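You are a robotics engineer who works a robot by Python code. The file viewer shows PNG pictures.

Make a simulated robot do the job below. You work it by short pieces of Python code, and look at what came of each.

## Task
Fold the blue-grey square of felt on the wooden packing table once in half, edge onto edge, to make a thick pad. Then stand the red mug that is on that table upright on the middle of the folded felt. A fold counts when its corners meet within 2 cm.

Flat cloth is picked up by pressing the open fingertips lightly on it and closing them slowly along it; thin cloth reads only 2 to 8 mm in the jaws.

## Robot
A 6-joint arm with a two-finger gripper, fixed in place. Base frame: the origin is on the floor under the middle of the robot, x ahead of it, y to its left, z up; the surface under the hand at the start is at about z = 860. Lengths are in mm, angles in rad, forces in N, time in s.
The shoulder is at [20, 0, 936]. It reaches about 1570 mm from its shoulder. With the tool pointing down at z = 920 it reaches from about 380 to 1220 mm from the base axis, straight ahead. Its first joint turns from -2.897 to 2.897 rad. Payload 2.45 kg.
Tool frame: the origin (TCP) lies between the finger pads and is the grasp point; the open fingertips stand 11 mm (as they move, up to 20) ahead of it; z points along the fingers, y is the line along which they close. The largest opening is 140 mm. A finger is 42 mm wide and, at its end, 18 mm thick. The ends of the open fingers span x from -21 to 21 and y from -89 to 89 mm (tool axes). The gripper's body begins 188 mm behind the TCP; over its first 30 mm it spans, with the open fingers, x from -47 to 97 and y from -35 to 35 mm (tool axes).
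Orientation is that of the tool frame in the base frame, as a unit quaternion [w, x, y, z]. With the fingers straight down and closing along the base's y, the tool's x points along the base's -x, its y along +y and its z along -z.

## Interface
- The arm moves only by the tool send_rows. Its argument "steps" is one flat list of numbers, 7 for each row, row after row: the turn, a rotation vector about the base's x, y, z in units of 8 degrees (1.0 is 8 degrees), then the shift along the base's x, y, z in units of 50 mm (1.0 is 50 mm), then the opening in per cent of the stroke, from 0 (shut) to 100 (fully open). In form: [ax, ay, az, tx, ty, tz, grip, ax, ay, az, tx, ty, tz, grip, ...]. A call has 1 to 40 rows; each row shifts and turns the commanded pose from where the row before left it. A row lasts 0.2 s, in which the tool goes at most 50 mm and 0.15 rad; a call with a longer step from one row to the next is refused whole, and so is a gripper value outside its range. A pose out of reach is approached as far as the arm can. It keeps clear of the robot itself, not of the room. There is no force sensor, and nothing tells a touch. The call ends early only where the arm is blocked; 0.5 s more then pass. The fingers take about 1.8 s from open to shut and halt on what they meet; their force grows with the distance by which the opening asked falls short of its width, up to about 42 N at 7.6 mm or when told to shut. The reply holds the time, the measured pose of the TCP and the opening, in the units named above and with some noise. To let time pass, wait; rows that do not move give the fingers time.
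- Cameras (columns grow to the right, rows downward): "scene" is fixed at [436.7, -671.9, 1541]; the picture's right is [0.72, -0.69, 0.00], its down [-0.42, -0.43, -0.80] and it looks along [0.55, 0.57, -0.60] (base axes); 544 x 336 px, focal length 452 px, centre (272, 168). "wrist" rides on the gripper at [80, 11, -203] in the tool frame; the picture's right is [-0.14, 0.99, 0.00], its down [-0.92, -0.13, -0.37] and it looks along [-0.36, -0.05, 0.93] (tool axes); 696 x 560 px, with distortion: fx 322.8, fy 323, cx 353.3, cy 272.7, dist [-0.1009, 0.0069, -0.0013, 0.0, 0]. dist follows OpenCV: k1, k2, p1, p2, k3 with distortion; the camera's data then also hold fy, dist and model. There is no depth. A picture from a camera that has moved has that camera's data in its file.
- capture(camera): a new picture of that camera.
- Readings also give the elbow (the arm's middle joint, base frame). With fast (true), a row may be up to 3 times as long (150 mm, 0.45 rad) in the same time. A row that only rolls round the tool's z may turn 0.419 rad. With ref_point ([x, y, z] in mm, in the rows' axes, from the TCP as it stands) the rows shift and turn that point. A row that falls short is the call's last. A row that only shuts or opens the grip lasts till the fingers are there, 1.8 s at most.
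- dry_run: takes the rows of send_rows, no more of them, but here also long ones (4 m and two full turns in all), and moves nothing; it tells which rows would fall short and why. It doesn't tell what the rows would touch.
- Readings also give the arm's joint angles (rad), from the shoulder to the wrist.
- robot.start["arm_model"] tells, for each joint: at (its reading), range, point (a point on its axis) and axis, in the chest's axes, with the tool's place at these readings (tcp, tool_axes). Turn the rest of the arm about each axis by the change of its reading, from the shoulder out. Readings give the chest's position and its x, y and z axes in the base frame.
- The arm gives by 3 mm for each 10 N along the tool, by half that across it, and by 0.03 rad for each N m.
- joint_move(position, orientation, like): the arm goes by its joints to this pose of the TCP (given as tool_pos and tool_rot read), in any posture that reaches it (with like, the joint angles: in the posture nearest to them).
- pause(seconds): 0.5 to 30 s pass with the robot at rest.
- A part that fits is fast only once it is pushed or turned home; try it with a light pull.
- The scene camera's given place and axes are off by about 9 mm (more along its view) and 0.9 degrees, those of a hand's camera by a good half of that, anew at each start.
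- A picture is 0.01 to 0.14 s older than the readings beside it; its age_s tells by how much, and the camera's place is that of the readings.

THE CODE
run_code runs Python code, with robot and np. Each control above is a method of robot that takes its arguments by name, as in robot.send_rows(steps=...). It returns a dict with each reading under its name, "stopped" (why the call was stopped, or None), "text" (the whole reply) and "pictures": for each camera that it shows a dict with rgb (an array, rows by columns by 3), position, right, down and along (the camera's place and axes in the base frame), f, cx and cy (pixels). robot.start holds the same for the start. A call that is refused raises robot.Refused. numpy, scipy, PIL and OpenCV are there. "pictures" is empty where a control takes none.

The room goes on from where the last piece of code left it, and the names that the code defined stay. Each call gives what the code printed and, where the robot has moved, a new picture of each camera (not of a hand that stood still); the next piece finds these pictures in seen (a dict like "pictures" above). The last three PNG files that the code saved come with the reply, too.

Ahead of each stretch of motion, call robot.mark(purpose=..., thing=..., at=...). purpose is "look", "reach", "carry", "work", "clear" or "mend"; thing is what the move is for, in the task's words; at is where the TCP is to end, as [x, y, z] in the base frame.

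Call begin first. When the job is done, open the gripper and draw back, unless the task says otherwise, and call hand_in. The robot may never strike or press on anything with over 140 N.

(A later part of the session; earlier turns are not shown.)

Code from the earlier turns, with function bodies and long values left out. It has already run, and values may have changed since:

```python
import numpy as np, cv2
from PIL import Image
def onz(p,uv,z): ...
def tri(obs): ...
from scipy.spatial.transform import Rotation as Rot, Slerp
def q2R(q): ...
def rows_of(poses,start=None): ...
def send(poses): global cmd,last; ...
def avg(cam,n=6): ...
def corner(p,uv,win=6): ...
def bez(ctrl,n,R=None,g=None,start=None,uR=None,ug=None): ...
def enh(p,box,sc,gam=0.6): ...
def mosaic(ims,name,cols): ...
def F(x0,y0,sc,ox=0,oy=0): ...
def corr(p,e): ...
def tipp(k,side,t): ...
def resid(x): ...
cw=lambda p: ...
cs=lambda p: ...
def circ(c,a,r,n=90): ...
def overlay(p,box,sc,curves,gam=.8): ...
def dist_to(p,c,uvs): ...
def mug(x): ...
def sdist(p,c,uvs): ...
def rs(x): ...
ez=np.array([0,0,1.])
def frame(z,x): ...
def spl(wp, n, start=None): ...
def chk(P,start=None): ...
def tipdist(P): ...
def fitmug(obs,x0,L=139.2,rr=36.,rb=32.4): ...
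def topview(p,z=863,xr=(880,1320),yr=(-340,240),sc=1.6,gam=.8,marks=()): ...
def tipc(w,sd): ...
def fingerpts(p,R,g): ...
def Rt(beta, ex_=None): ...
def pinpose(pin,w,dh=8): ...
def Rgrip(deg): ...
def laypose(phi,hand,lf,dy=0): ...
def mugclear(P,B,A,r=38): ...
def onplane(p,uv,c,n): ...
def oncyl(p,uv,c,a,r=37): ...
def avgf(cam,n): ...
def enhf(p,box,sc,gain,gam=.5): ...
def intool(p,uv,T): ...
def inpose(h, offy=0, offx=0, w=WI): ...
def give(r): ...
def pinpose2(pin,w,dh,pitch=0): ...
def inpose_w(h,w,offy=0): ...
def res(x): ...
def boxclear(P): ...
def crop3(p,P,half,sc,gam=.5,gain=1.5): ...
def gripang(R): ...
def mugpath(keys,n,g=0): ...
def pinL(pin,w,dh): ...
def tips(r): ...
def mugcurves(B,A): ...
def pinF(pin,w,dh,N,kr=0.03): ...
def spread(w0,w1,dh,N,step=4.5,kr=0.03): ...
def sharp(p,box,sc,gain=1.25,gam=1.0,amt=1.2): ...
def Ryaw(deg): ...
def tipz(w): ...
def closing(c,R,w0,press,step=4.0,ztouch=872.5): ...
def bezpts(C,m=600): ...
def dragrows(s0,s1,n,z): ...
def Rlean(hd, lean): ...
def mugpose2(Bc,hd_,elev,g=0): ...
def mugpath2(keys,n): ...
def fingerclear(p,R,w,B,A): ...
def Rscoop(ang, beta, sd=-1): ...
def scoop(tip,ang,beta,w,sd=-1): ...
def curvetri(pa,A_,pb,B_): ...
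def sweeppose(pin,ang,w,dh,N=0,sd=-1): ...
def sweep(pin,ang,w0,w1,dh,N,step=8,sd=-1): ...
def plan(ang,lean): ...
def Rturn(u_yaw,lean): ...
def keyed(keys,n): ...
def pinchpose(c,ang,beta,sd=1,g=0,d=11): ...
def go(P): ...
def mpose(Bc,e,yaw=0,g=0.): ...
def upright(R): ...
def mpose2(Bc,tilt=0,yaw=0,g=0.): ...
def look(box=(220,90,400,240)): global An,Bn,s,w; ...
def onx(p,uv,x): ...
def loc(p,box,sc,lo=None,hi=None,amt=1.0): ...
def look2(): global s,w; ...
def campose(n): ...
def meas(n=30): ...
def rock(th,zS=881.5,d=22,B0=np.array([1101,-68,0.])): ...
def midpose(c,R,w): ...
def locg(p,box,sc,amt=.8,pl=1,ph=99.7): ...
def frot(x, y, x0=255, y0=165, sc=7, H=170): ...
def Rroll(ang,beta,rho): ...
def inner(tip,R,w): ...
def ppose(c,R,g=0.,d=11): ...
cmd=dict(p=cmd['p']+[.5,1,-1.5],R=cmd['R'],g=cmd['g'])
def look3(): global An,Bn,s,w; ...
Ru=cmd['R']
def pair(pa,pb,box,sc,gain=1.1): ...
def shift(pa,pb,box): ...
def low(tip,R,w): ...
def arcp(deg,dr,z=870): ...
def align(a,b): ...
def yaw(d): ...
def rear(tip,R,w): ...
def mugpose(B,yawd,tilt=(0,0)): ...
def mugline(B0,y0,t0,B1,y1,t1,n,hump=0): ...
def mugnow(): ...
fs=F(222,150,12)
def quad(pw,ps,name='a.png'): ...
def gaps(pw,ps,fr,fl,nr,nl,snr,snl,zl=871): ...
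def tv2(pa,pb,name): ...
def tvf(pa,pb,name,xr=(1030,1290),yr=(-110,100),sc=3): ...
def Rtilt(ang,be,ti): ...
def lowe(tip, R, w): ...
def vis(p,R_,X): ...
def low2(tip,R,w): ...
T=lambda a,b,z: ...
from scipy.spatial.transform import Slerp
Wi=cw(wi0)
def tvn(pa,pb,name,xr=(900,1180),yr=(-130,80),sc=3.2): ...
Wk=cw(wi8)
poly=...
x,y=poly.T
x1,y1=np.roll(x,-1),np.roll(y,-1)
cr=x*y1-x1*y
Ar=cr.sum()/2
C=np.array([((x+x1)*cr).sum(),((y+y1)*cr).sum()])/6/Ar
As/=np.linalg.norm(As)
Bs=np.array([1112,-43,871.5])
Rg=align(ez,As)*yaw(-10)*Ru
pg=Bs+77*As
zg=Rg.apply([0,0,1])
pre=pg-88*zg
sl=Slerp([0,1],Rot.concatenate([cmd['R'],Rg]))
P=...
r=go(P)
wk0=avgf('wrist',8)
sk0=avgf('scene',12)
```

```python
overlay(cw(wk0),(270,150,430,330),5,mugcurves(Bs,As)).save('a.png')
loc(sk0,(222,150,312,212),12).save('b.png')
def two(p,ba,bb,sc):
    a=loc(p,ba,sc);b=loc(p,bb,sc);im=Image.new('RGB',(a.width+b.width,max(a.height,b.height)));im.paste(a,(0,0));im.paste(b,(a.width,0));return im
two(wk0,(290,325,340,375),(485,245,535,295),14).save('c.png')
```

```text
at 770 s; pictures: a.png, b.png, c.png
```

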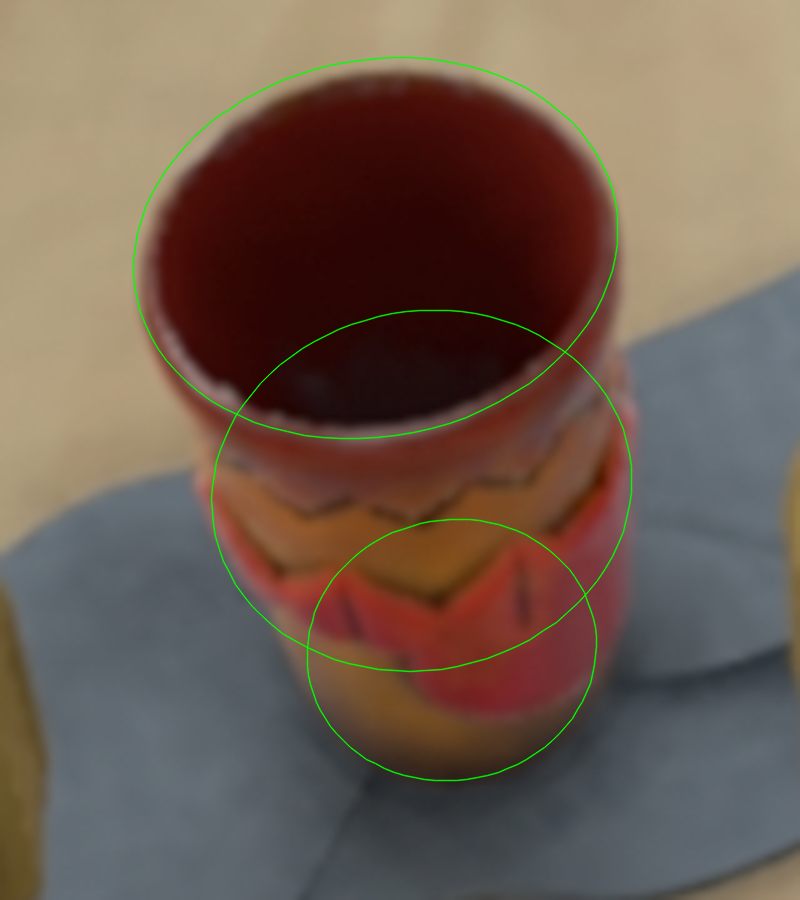

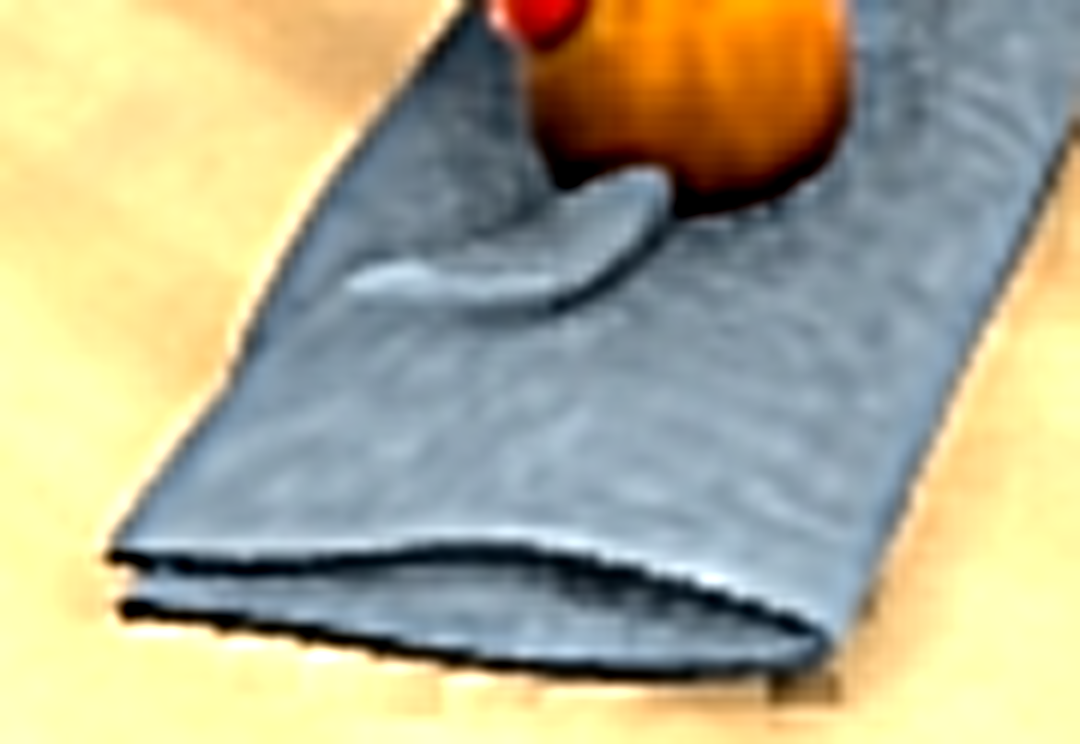

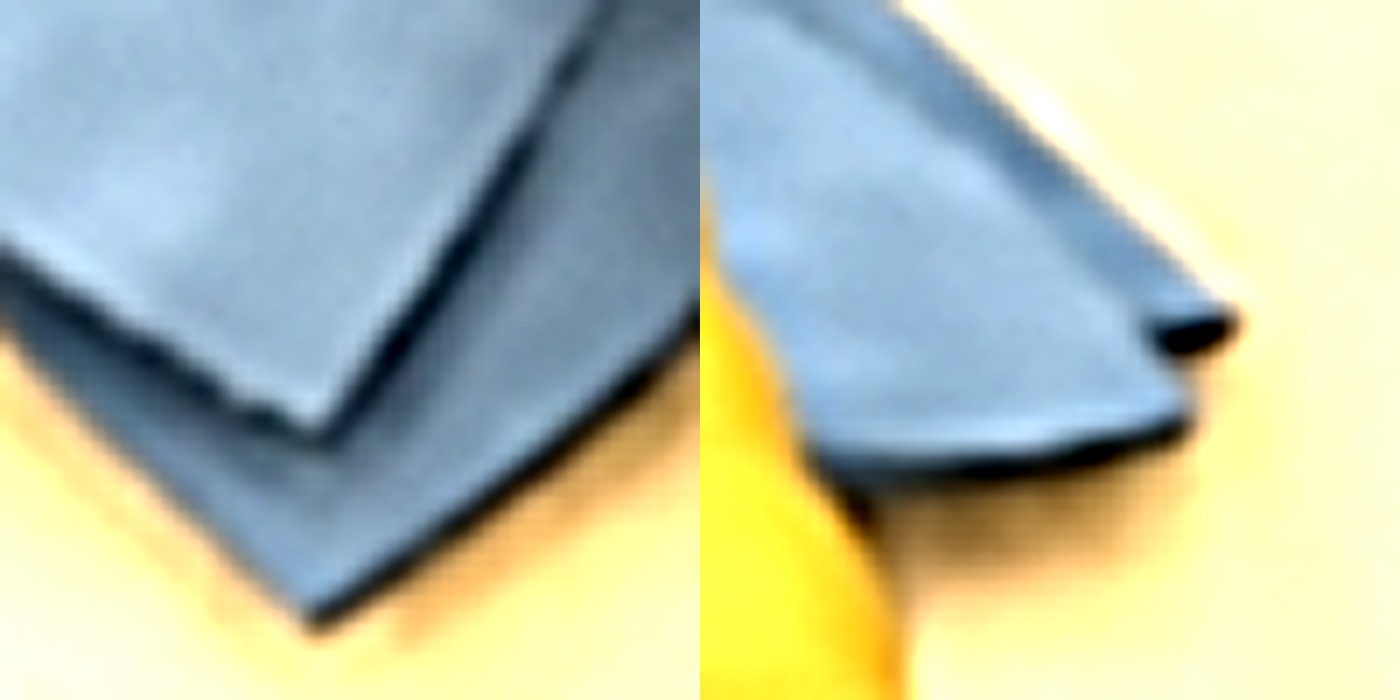

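```python
Wm=cw(wk0);Sm=cs(sk0);fa=F(290,325,14);fb=F(485,245,14,700,0);g=F(280,180,5);h=F(505,195,13)
NR,e1=tri([(Wm,fb(1240,318)),(Sm,fs(120,608)),(Wk,g(214,258))]);NL,e2=tri([(Wm,fb(1193,420)),(Sm,fs(108,553)),(Wk,g(285,210))])
print('NR',NR.round(1),np.round(e1,1),'NL',NL.round(1),np.round(e2,1),(NL-NR).round(1),np.linalg.norm(NL-NR).round(1))
FR_,e1=tri([(Wm,fa(316,628)),(Wi,h(565,188))]);FL_,e2=tri([(Wm,fa(322,440)),(Wi,h(590,325))])
print('FR',FR_.round(1),np.round(e1,1),'FL',FL_.round(1),np.round(e2,1),(FL_-FR_).round(1),np.linalg.norm(FL_-FR_).round(1))
print(onz(Wm,fa(316,628),863).round(1),onz(Wm,fa(322,440),868).round(1))
```

```text
NR [929.2 -63.  863.4] [0.7 1.4 1.4] NL [936.2 -51.6 866. ] [0.9 1.7 1.6] [ 7.  11.3  2.5] 13.5
FR [1154.8   57.5  860.5] [1.1 1.1] FL [1154.3   46.   867.8] [1.2 1.2] [ -0.5 -11.4   7.4] 13.6
[1153.3   59.3  863. ] [1153.5   47.2  868. ]
at 770 s; pictures: none, as the robot has not moved
```

```python
Bs=np.array([1111.7,-42.5,871.3]);As=np.array([-.037,.143,.989]);As/=np.linalg.norm(As)
Rg=align(ez,As)*yaw(-10)*Ru;pg=Bs+77*As
e_=np.array(last['tool_pos'])-cmd['p']
pc=pg-e_*.6
robot.mark(purpose='reach',thing='red mug',at=[float(x) for x in pg])
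P=spl([(1,pc,Rg,100/1.4)],9);chk(P)
r=go(P)
print((np.array(r['tool_pos'])-pg).round(1), q2R(r['tool_rot']).inv().apply(np.array(r['tool_pos'])-pg).round(1))
wk1=avgf('wrist',6)
overlay(cw(wk1),(230,40,480,330),3,mugcurves(Bs,As)).save('a.png')
```

```text
rows 9 max mm 14.4 max rad 0.001
t 772.4 pos [1109.0, -32.3, 946.0] cmd [1108.52  -31.07  948.52] rot err deg [ 0.15  0.44 -0.08] w 100.9 stopped None
[ 0.1 -0.8 -1.5] [-0.8 -0.   1.5]
at 772 s; pictures: scene, wrist, a.png
```

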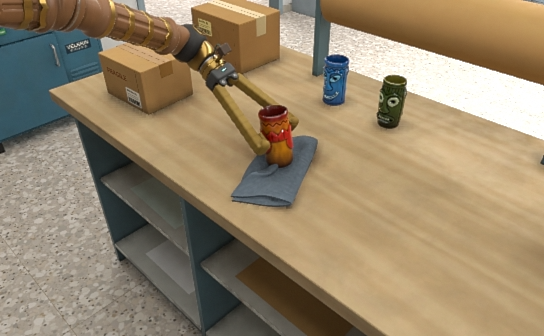

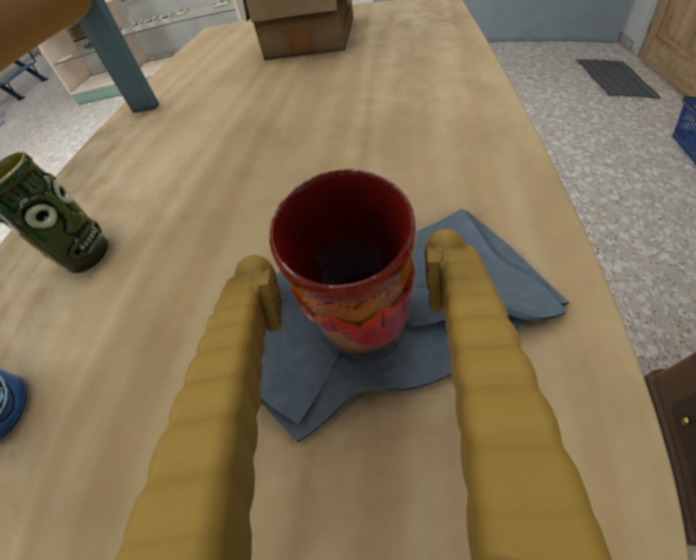

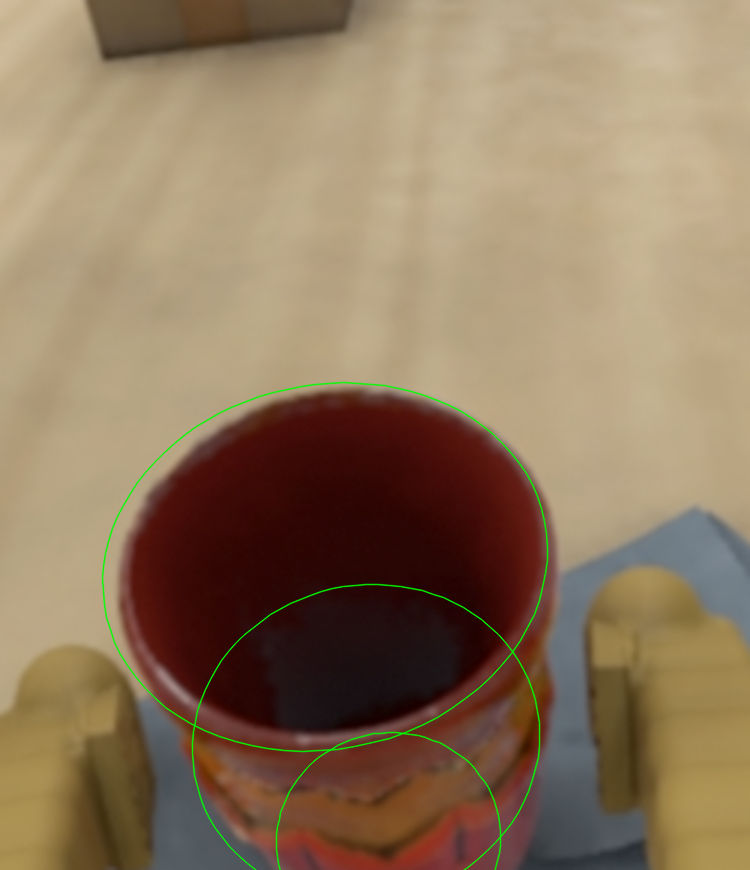

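```python
robot.mark(purpose='reach',thing='red mug',at=[float(x) for x in pg])
P=[(cmd['p'].copy(),cmd['R'],w/1.4) for w in (92,84,79,75,70,0)]
r=go(P);print(r['width'])
wk2=avgf('wrist',8);sk2=avgf('scene',8)
print(shift(sk0,sk2,(275,112,295,128)))
overlay(cw(wk2),(230,150,480,400),4,mugcurves(Bs,As)).save('a.png')
overlay(cs(sk2),(250,95,305,175),12,mugcurves(Bs,As)).save('b.png')
```

```text
t 775.1 pos [1108.6, -32.7, 945.6] cmd [1108.52  -31.07  948.52] rot err deg [0.46 0.25 0.03] w 77.0 stopped None
77.0
(array([0.65, 0.22], dtype=float32), 0.8226367136013452)
at 775 s; pictures: scene, wrist, a.png, b.png
```

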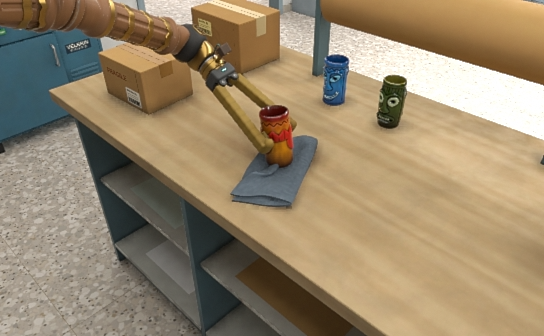

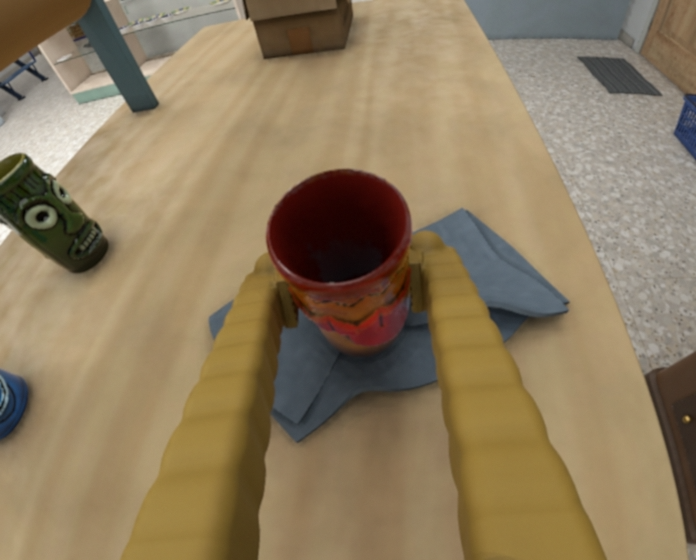

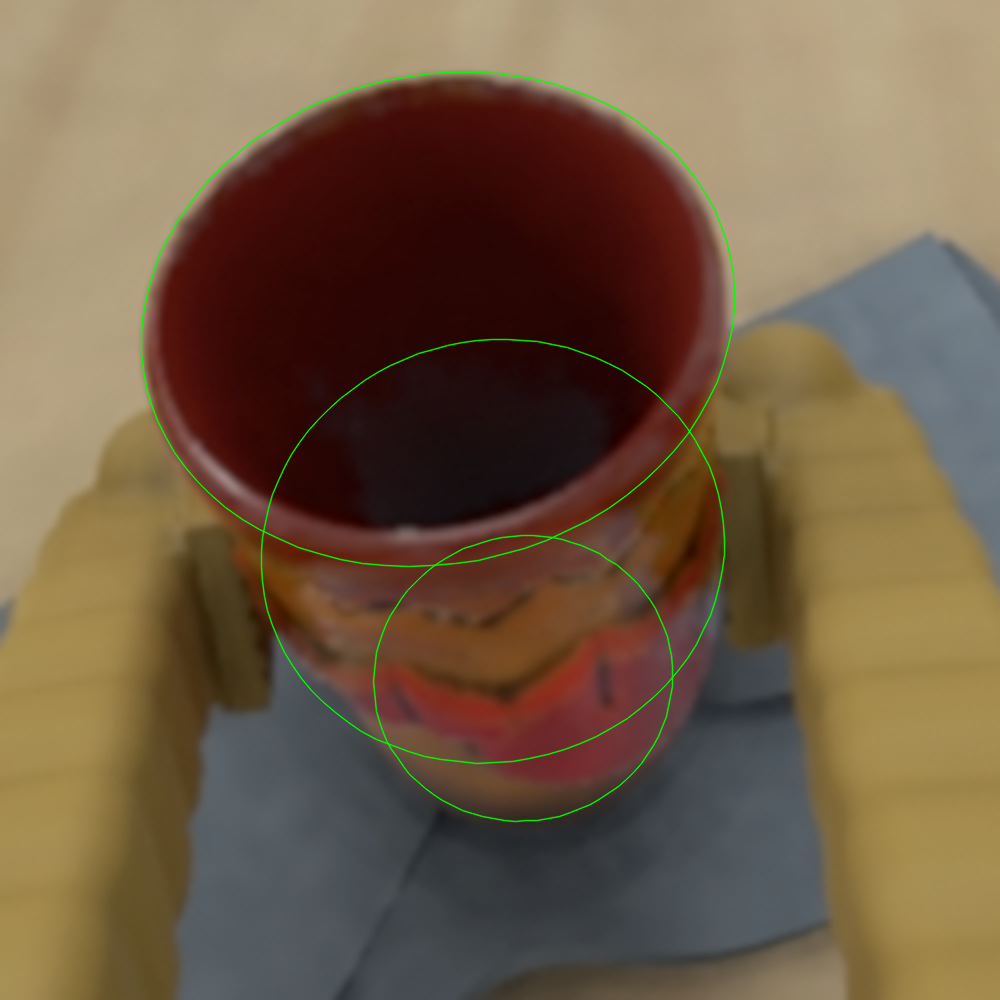

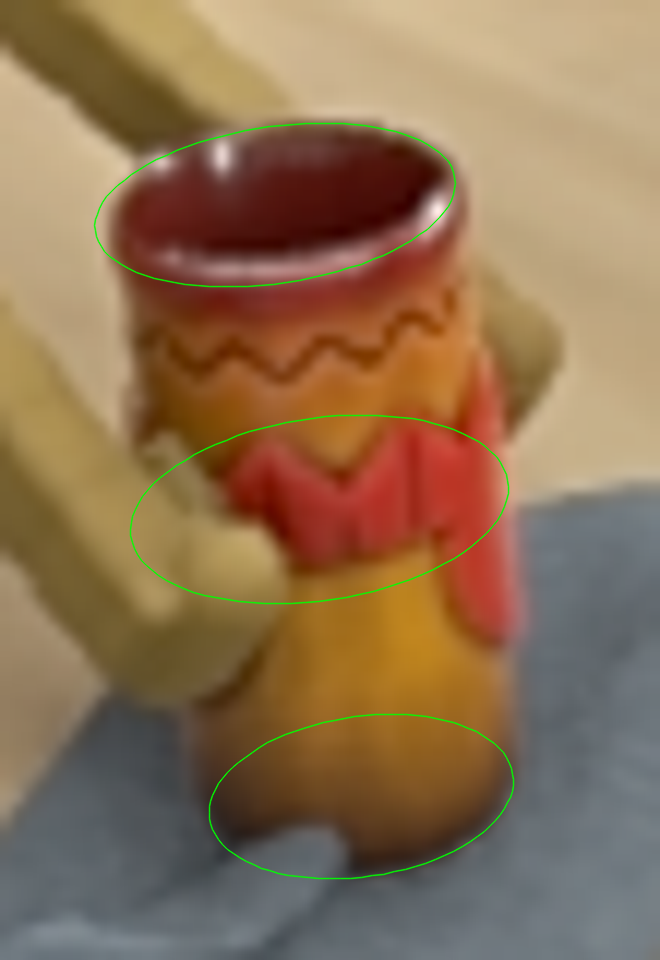

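```python
As=np.array([-.028,.134,.99]);As/=np.linalg.norm(As);Bs=np.array([1111.7,-42.8,871.3])
Rm=q2R(last['tool_rot']);pm=np.array(last['tool_pos'])
Boff=Rm.inv().apply(Bs-pm);Aoff=Rm.inv().apply(As);perr=pm-cmd['p'];Rerr=Rm*cmd['R'].inv();Rup=Rerr.inv()*align(As,ez)*Rm
print(Boff.round(1),Aoff.round(2),perr.round(1))
t0=np.degrees(np.arcsin(As[:2]))
e=mugpose(Bs+[0,0,9],0)
robot.mark(purpose='carry',thing='red mug',at=[float(x) for x in mugpose((1109,-49,870),8)[0]])
P=spl([(.45,*mugpose(Bs+[0,0,6],0,t0*.7)),(1,*e)],10);chk(P)
r=go(P);mugnow()
wk3=avgf('wrist',8);sk3=avgf('scene',10)
tvn(wk2,wk3,'a.png',xr=(900,1200),yr=(-120,80),sc=3.2)
pair(sk2,sk3,(222,100,322,212),6).save('b.png')
```

```text
[-56.6  -0.6  49.3] [ 0.76 -0.   -0.65] [ 0.1 -1.6 -2.9]
rows 10 max mm 2.1 max rad 0.023
t 777.4 pos [1111.3, -42.4, 957.3] cmd [1110.62  -41.13  958.27] rot err deg [0.06 0.01 0.21] w 77.0 stopped None
mug [1112.6  -43.   882.3] [-0.2  0.4] w 77.0
at 777 s; pictures: scene, wrist, a.png, b.png
```

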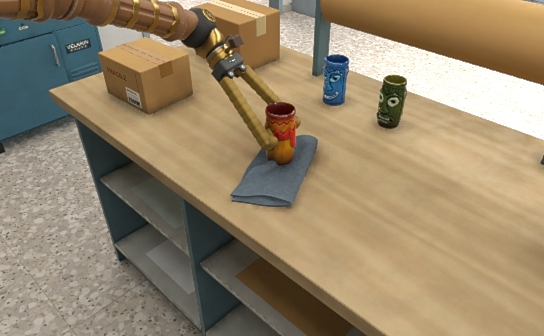

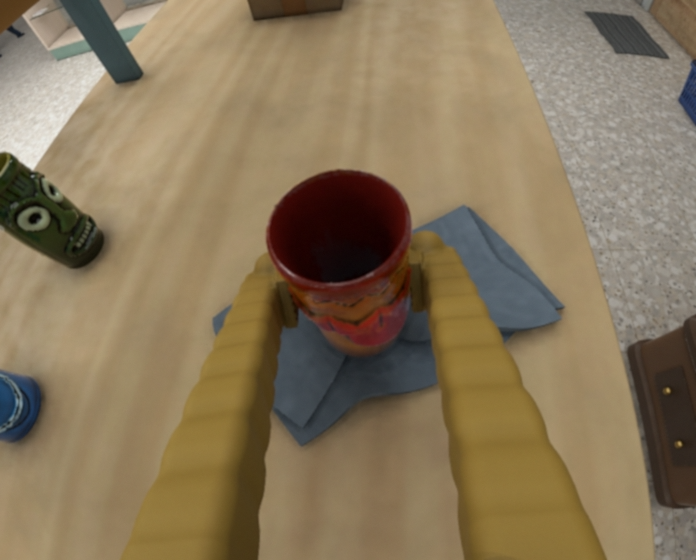

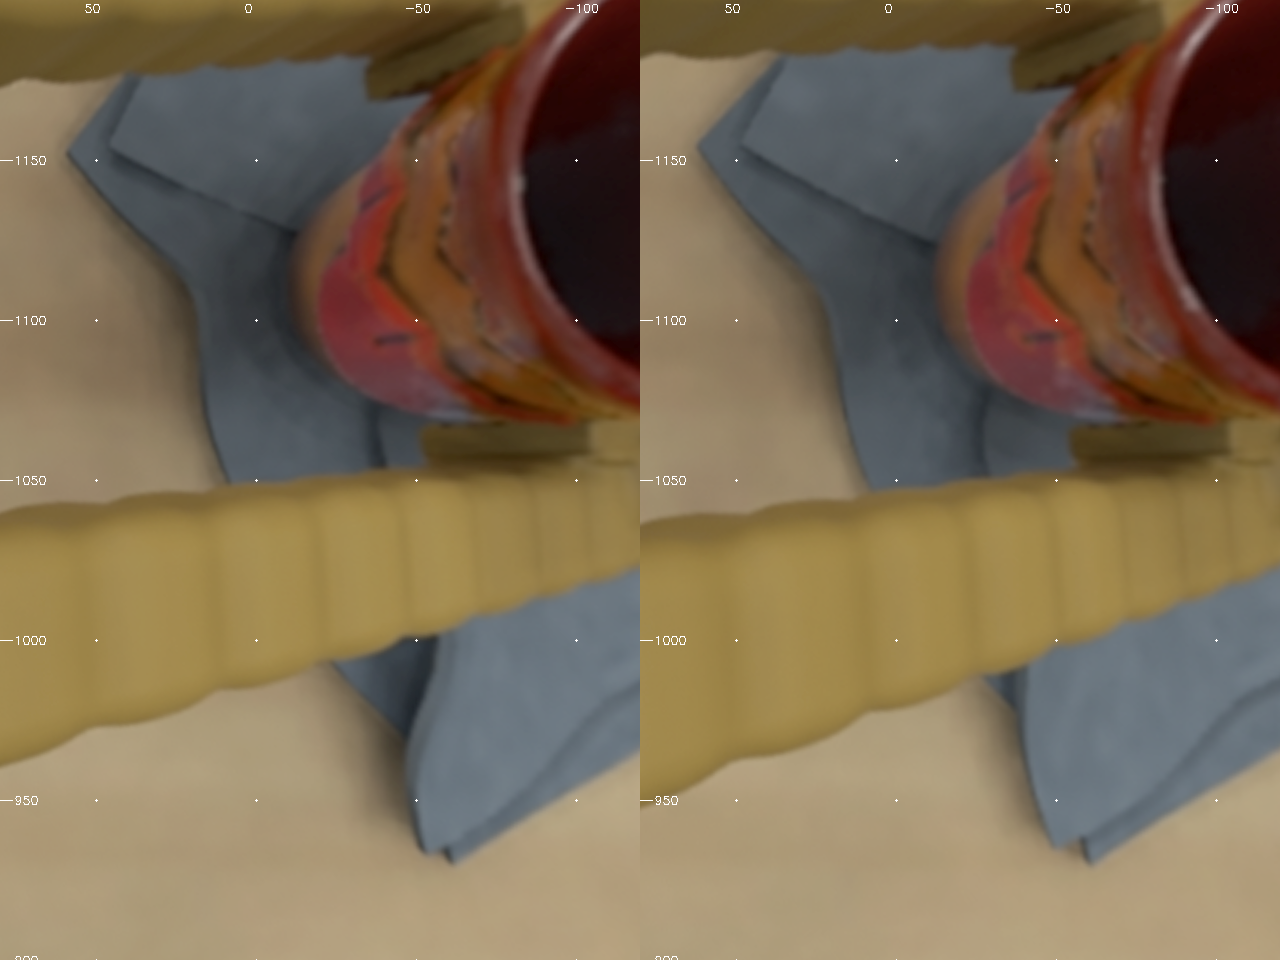

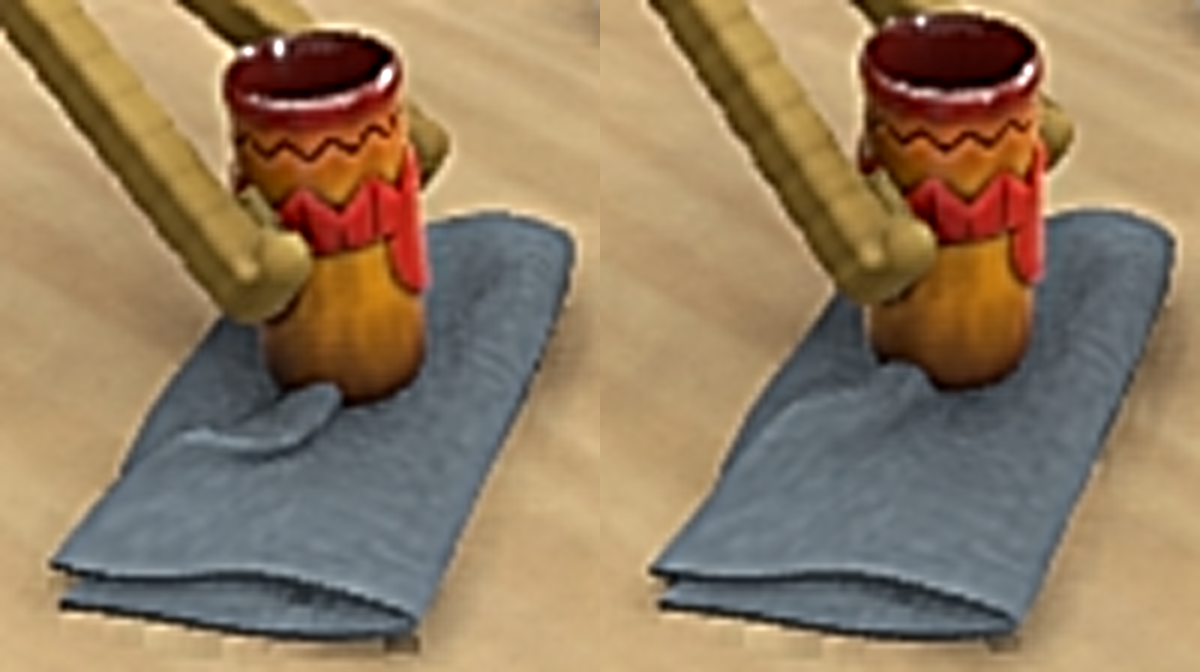

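```python
e=mugpose((1108.5,-49.5,879),6)
robot.mark(purpose='carry',thing='red mug',at=[float(x) for x in mugpose((1108.5,-49.5,870),6)[0]])
P=spl([(1,*e)],8);chk(P)
r=go(P);mugnow()
wk4=avgf('wrist',8);sk4=avgf('scene',10)
tvn(wk3,wk4,'a.png',xr=(900,1200),yr=(-120,80),sc=3.2)
pair(sk3,sk4,(222,100,322,212),6).save('b.png')
```

```text
rows 8 max mm 1.4 max rad 0.019
t 779.2 pos [1108.3, -47.1, 955.2] cmd [1107.36  -47.98  956.96] rot err deg [ 0.12  0.32 -0.11] w 77.0 stopped None
mug [1109.3  -47.4  880.2] [0.  0.3] w 77.0
at 779 s; pictures: scene, wrist, a.png, b.png
```

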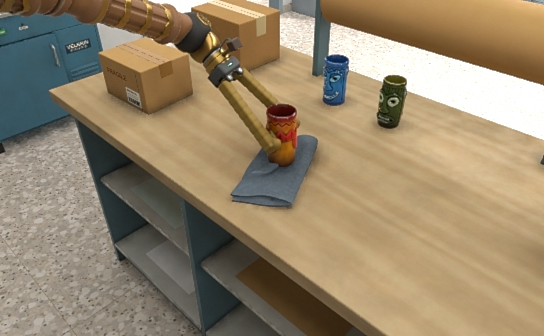

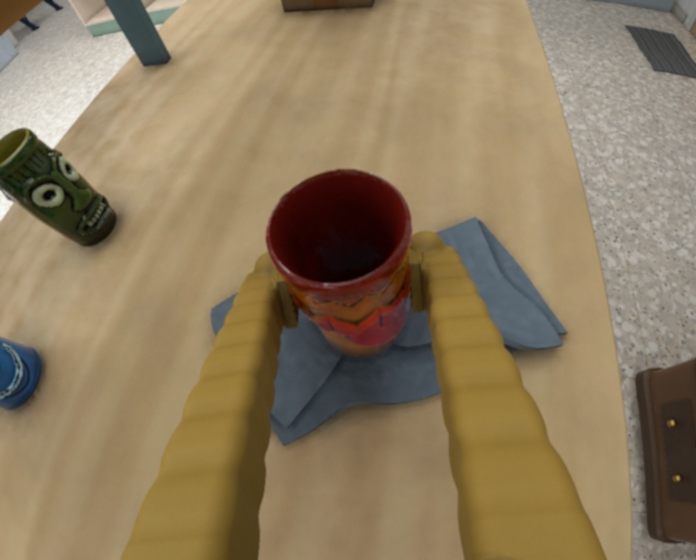

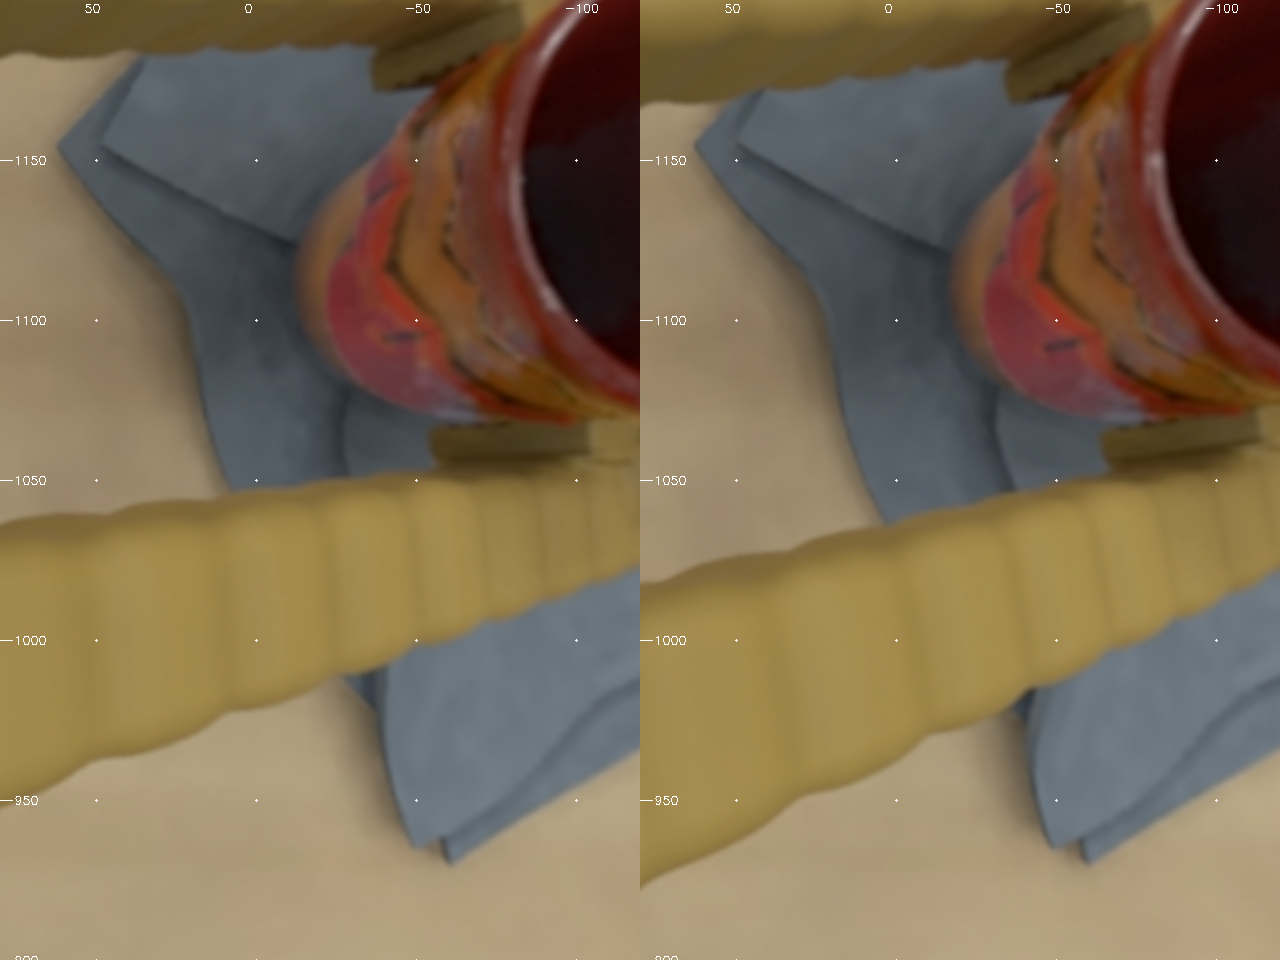

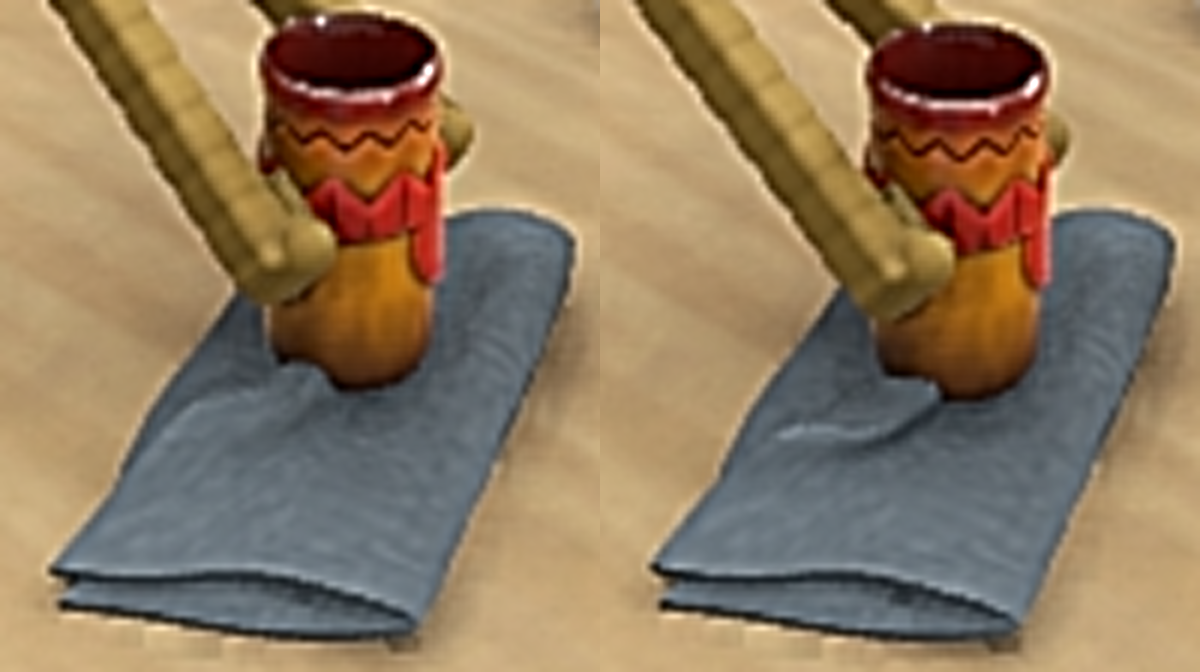

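```python
e=mugpose((1105.8,-54,878),6)
robot.mark(purpose='carry',thing='red mug',at=[float(x) for x in mugpose((1105.8,-54,870),6)[0]])
P=spl([(1,*e)],6);chk(P)
r=go(P);mugnow()
wk5=avgf('wrist',8);sk5=avgf('scene',10)
tvn(wk4,wk5,'a.png',xr=(900,1200),yr=(-120,80),sc=3.2)
pair(sk4,sk5,(222,100,322,212),6).save('b.png')
```

```text
rows 6 max mm 1.3 max rad 0.0
t 780.5 pos [1105.7, -52.1, 954.8] cmd [1104.66  -52.48  955.96] rot err deg [ 0.12  0.32 -0.11] w 77.0 stopped None
mug [1106.7  -52.4  879.8] [0.  0.3] w 77.0
at 781 s; pictures: scene, wrist, a.png, b.png
```

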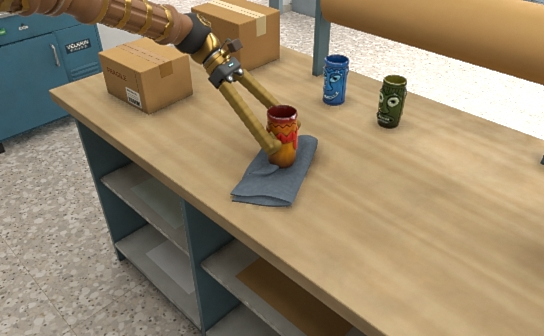

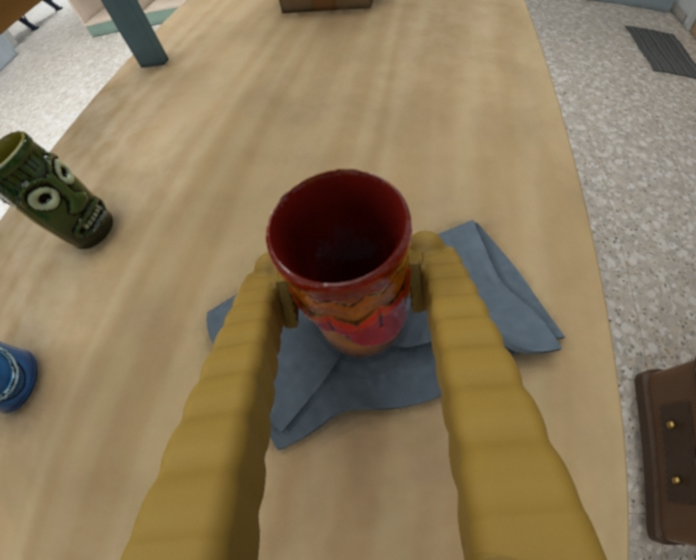

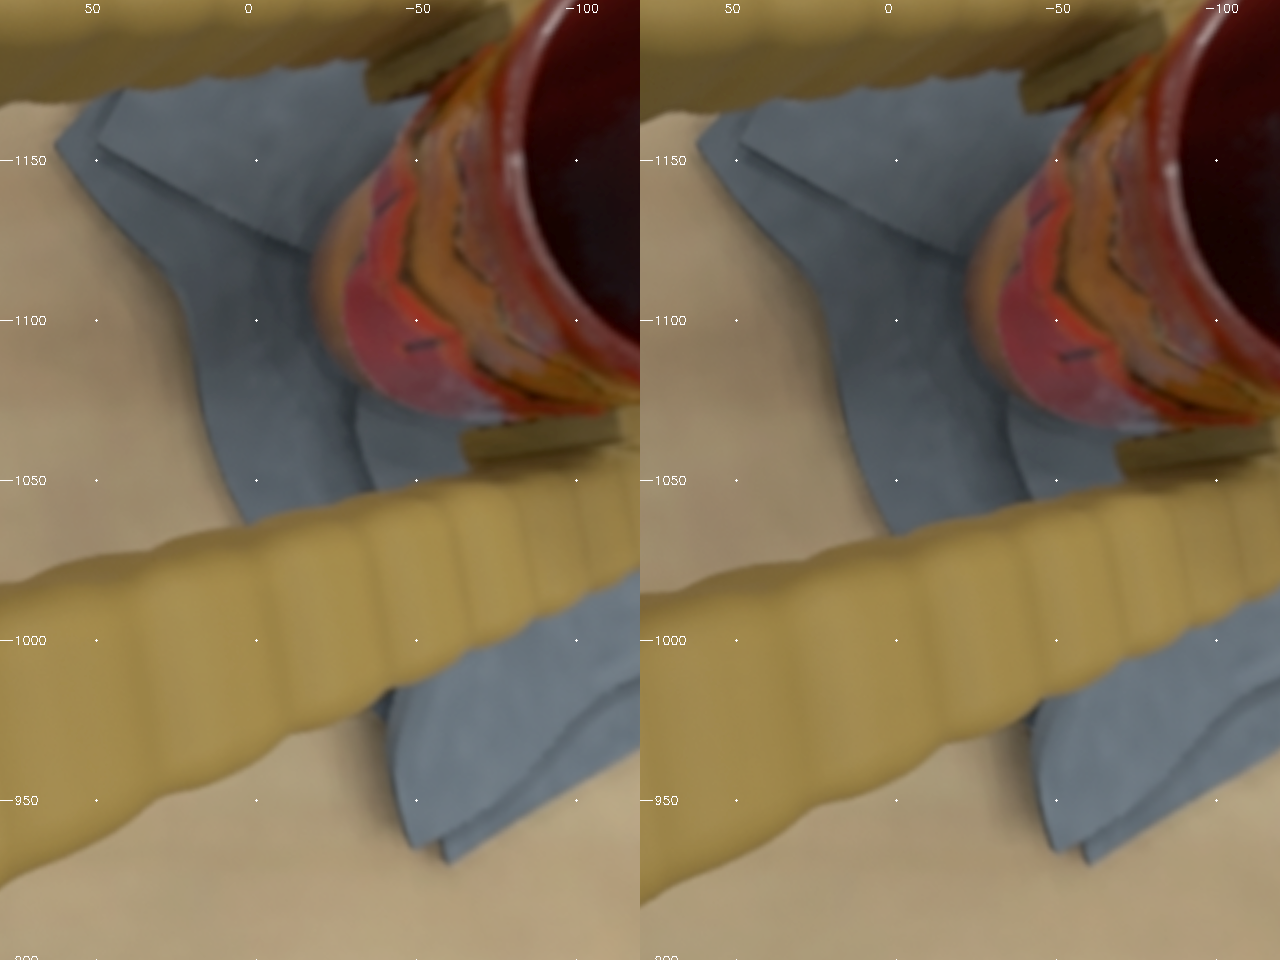

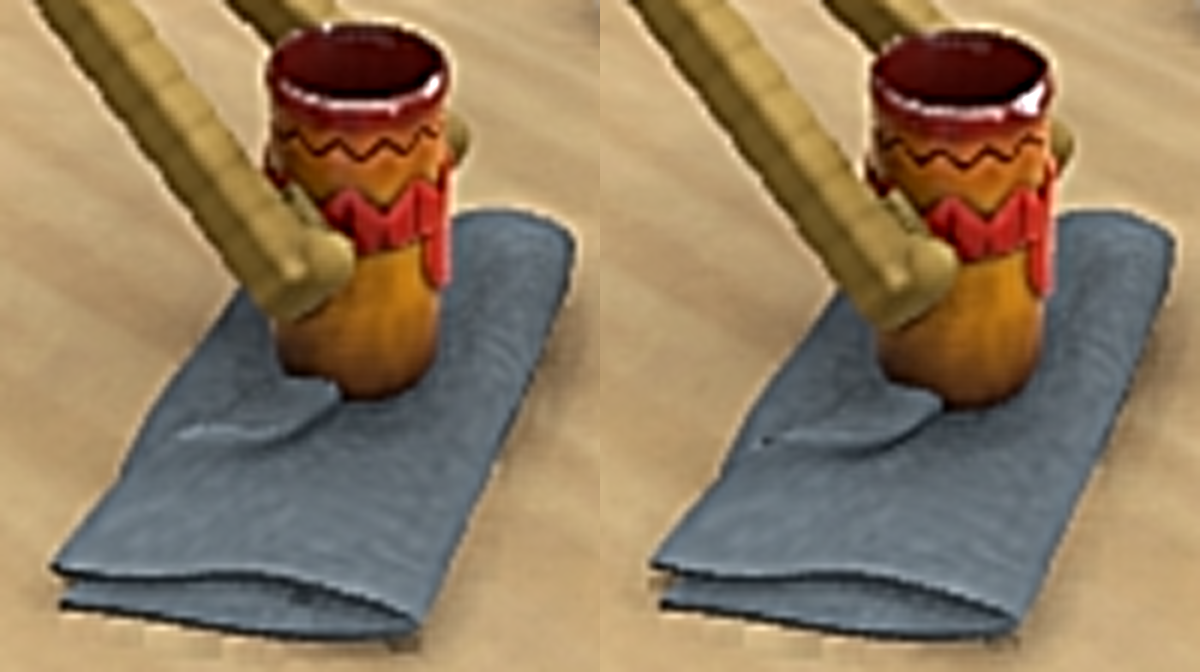

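```python
e=mugpose((1105.6,-55.2,869.3),6)
robot.mark(purpose='carry',thing='red mug',at=[float(x) for x in e[0]])
P=spl([(.35,*mugpose((1105.6,-55.2,876),6)),(1,*e)],10);chk(P)
r=go(P);mugnow()
wk6=avgf('wrist',8);sk6=avgf('scene',10)
tvn(wk5,wk6,'a.png',xr=(900,1200),yr=(-120,80),sc=3.2)
pair(sk5,sk6,(222,100,322,212),6).save('b.png')
print(shift(wk5,wk6,(262,165,420,235)))
```

```text
rows 10 max mm 1.4 max rad 0.0
t 782.6 pos [1106.2, -51.7, 946.0] cmd [1104.46  -53.68  947.26] rot err deg [ 0.    0.41 -0.06] w 77.0 stopped None
mug [1107.   -52.2  871. ] [0.1 0.4] w 77.0
(array([-0.04, -0.01], dtype=float32), 0.9997078184173582)
at 783 s; pictures: scene, wrist, a.png, b.png
```

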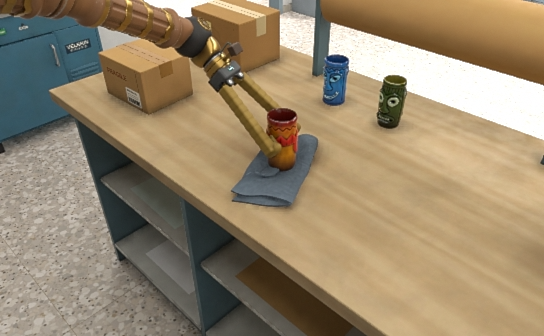

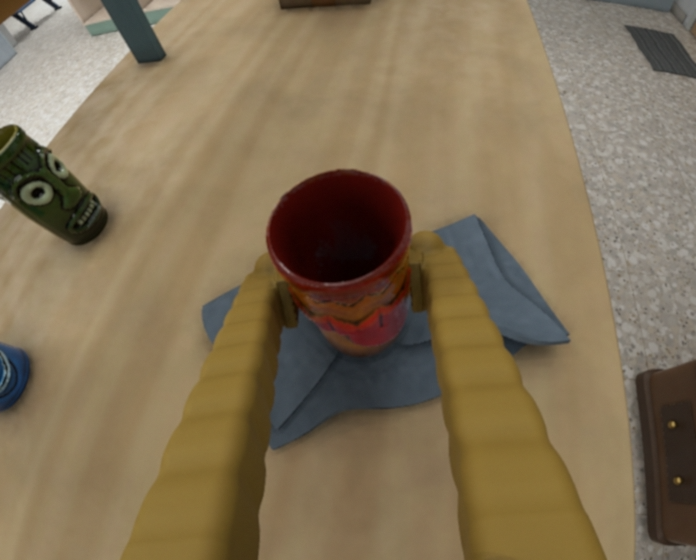

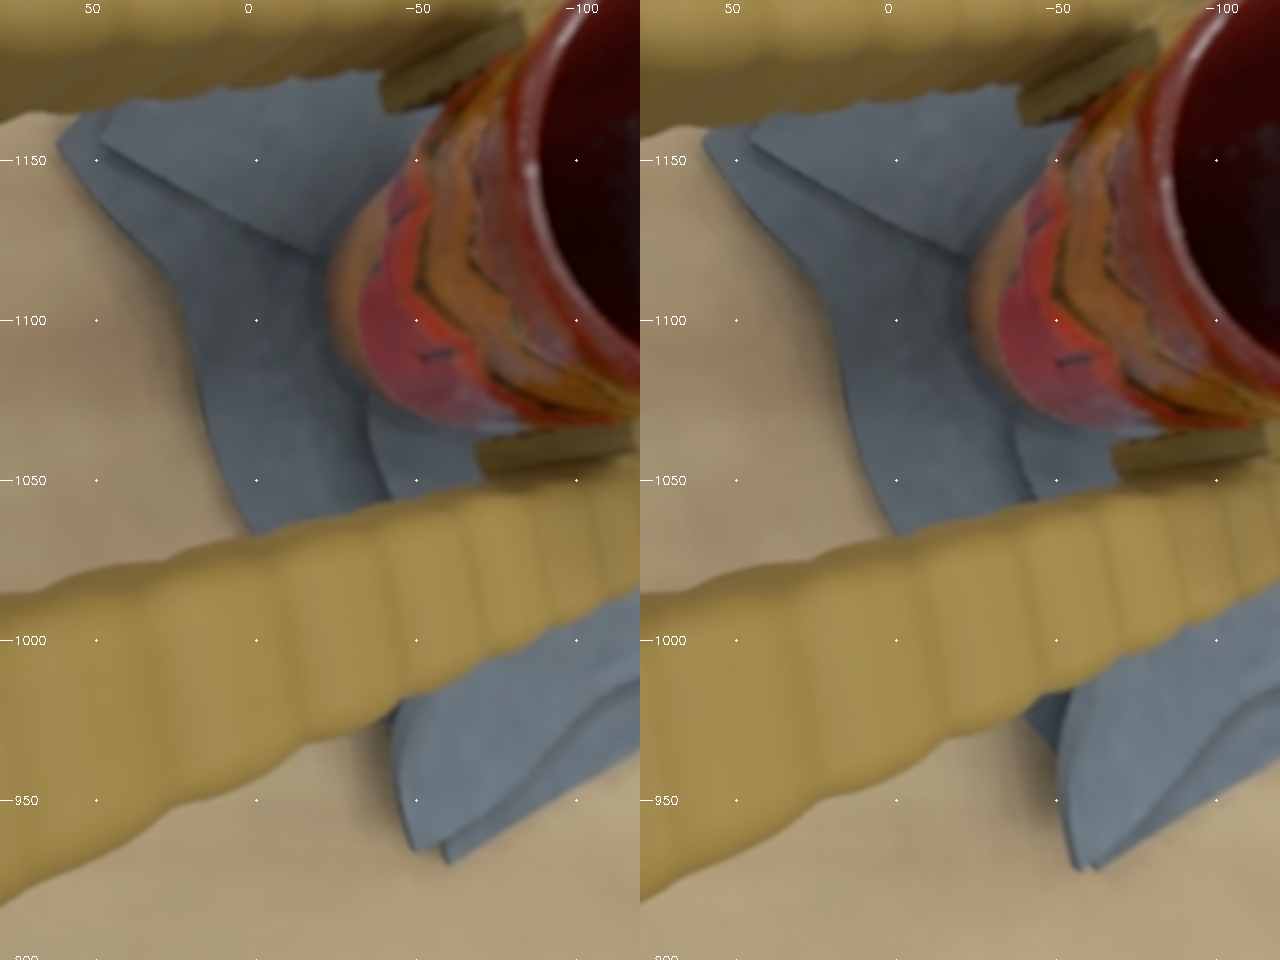

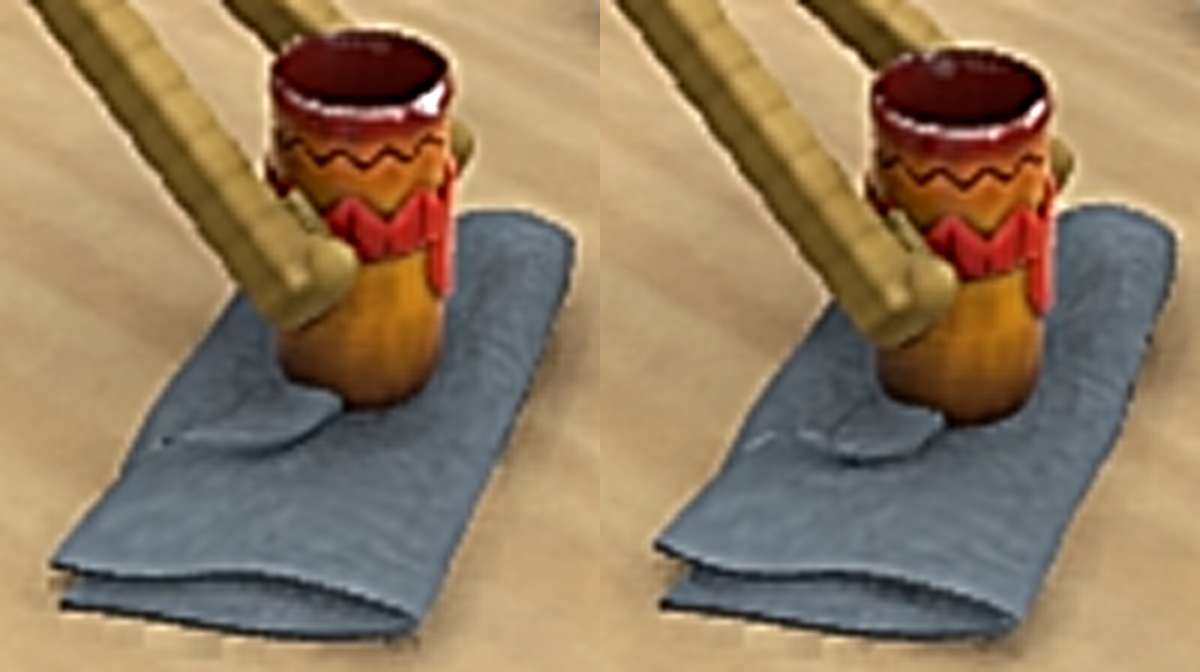

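```python
two(wk6,(255,410,305,460),(530,315,580,365),14).save('c.png')
loc(sk6,(222,150,312,212),12).save('b.png')
```

```text
at 783 s; pictures: c.png, b.png
```

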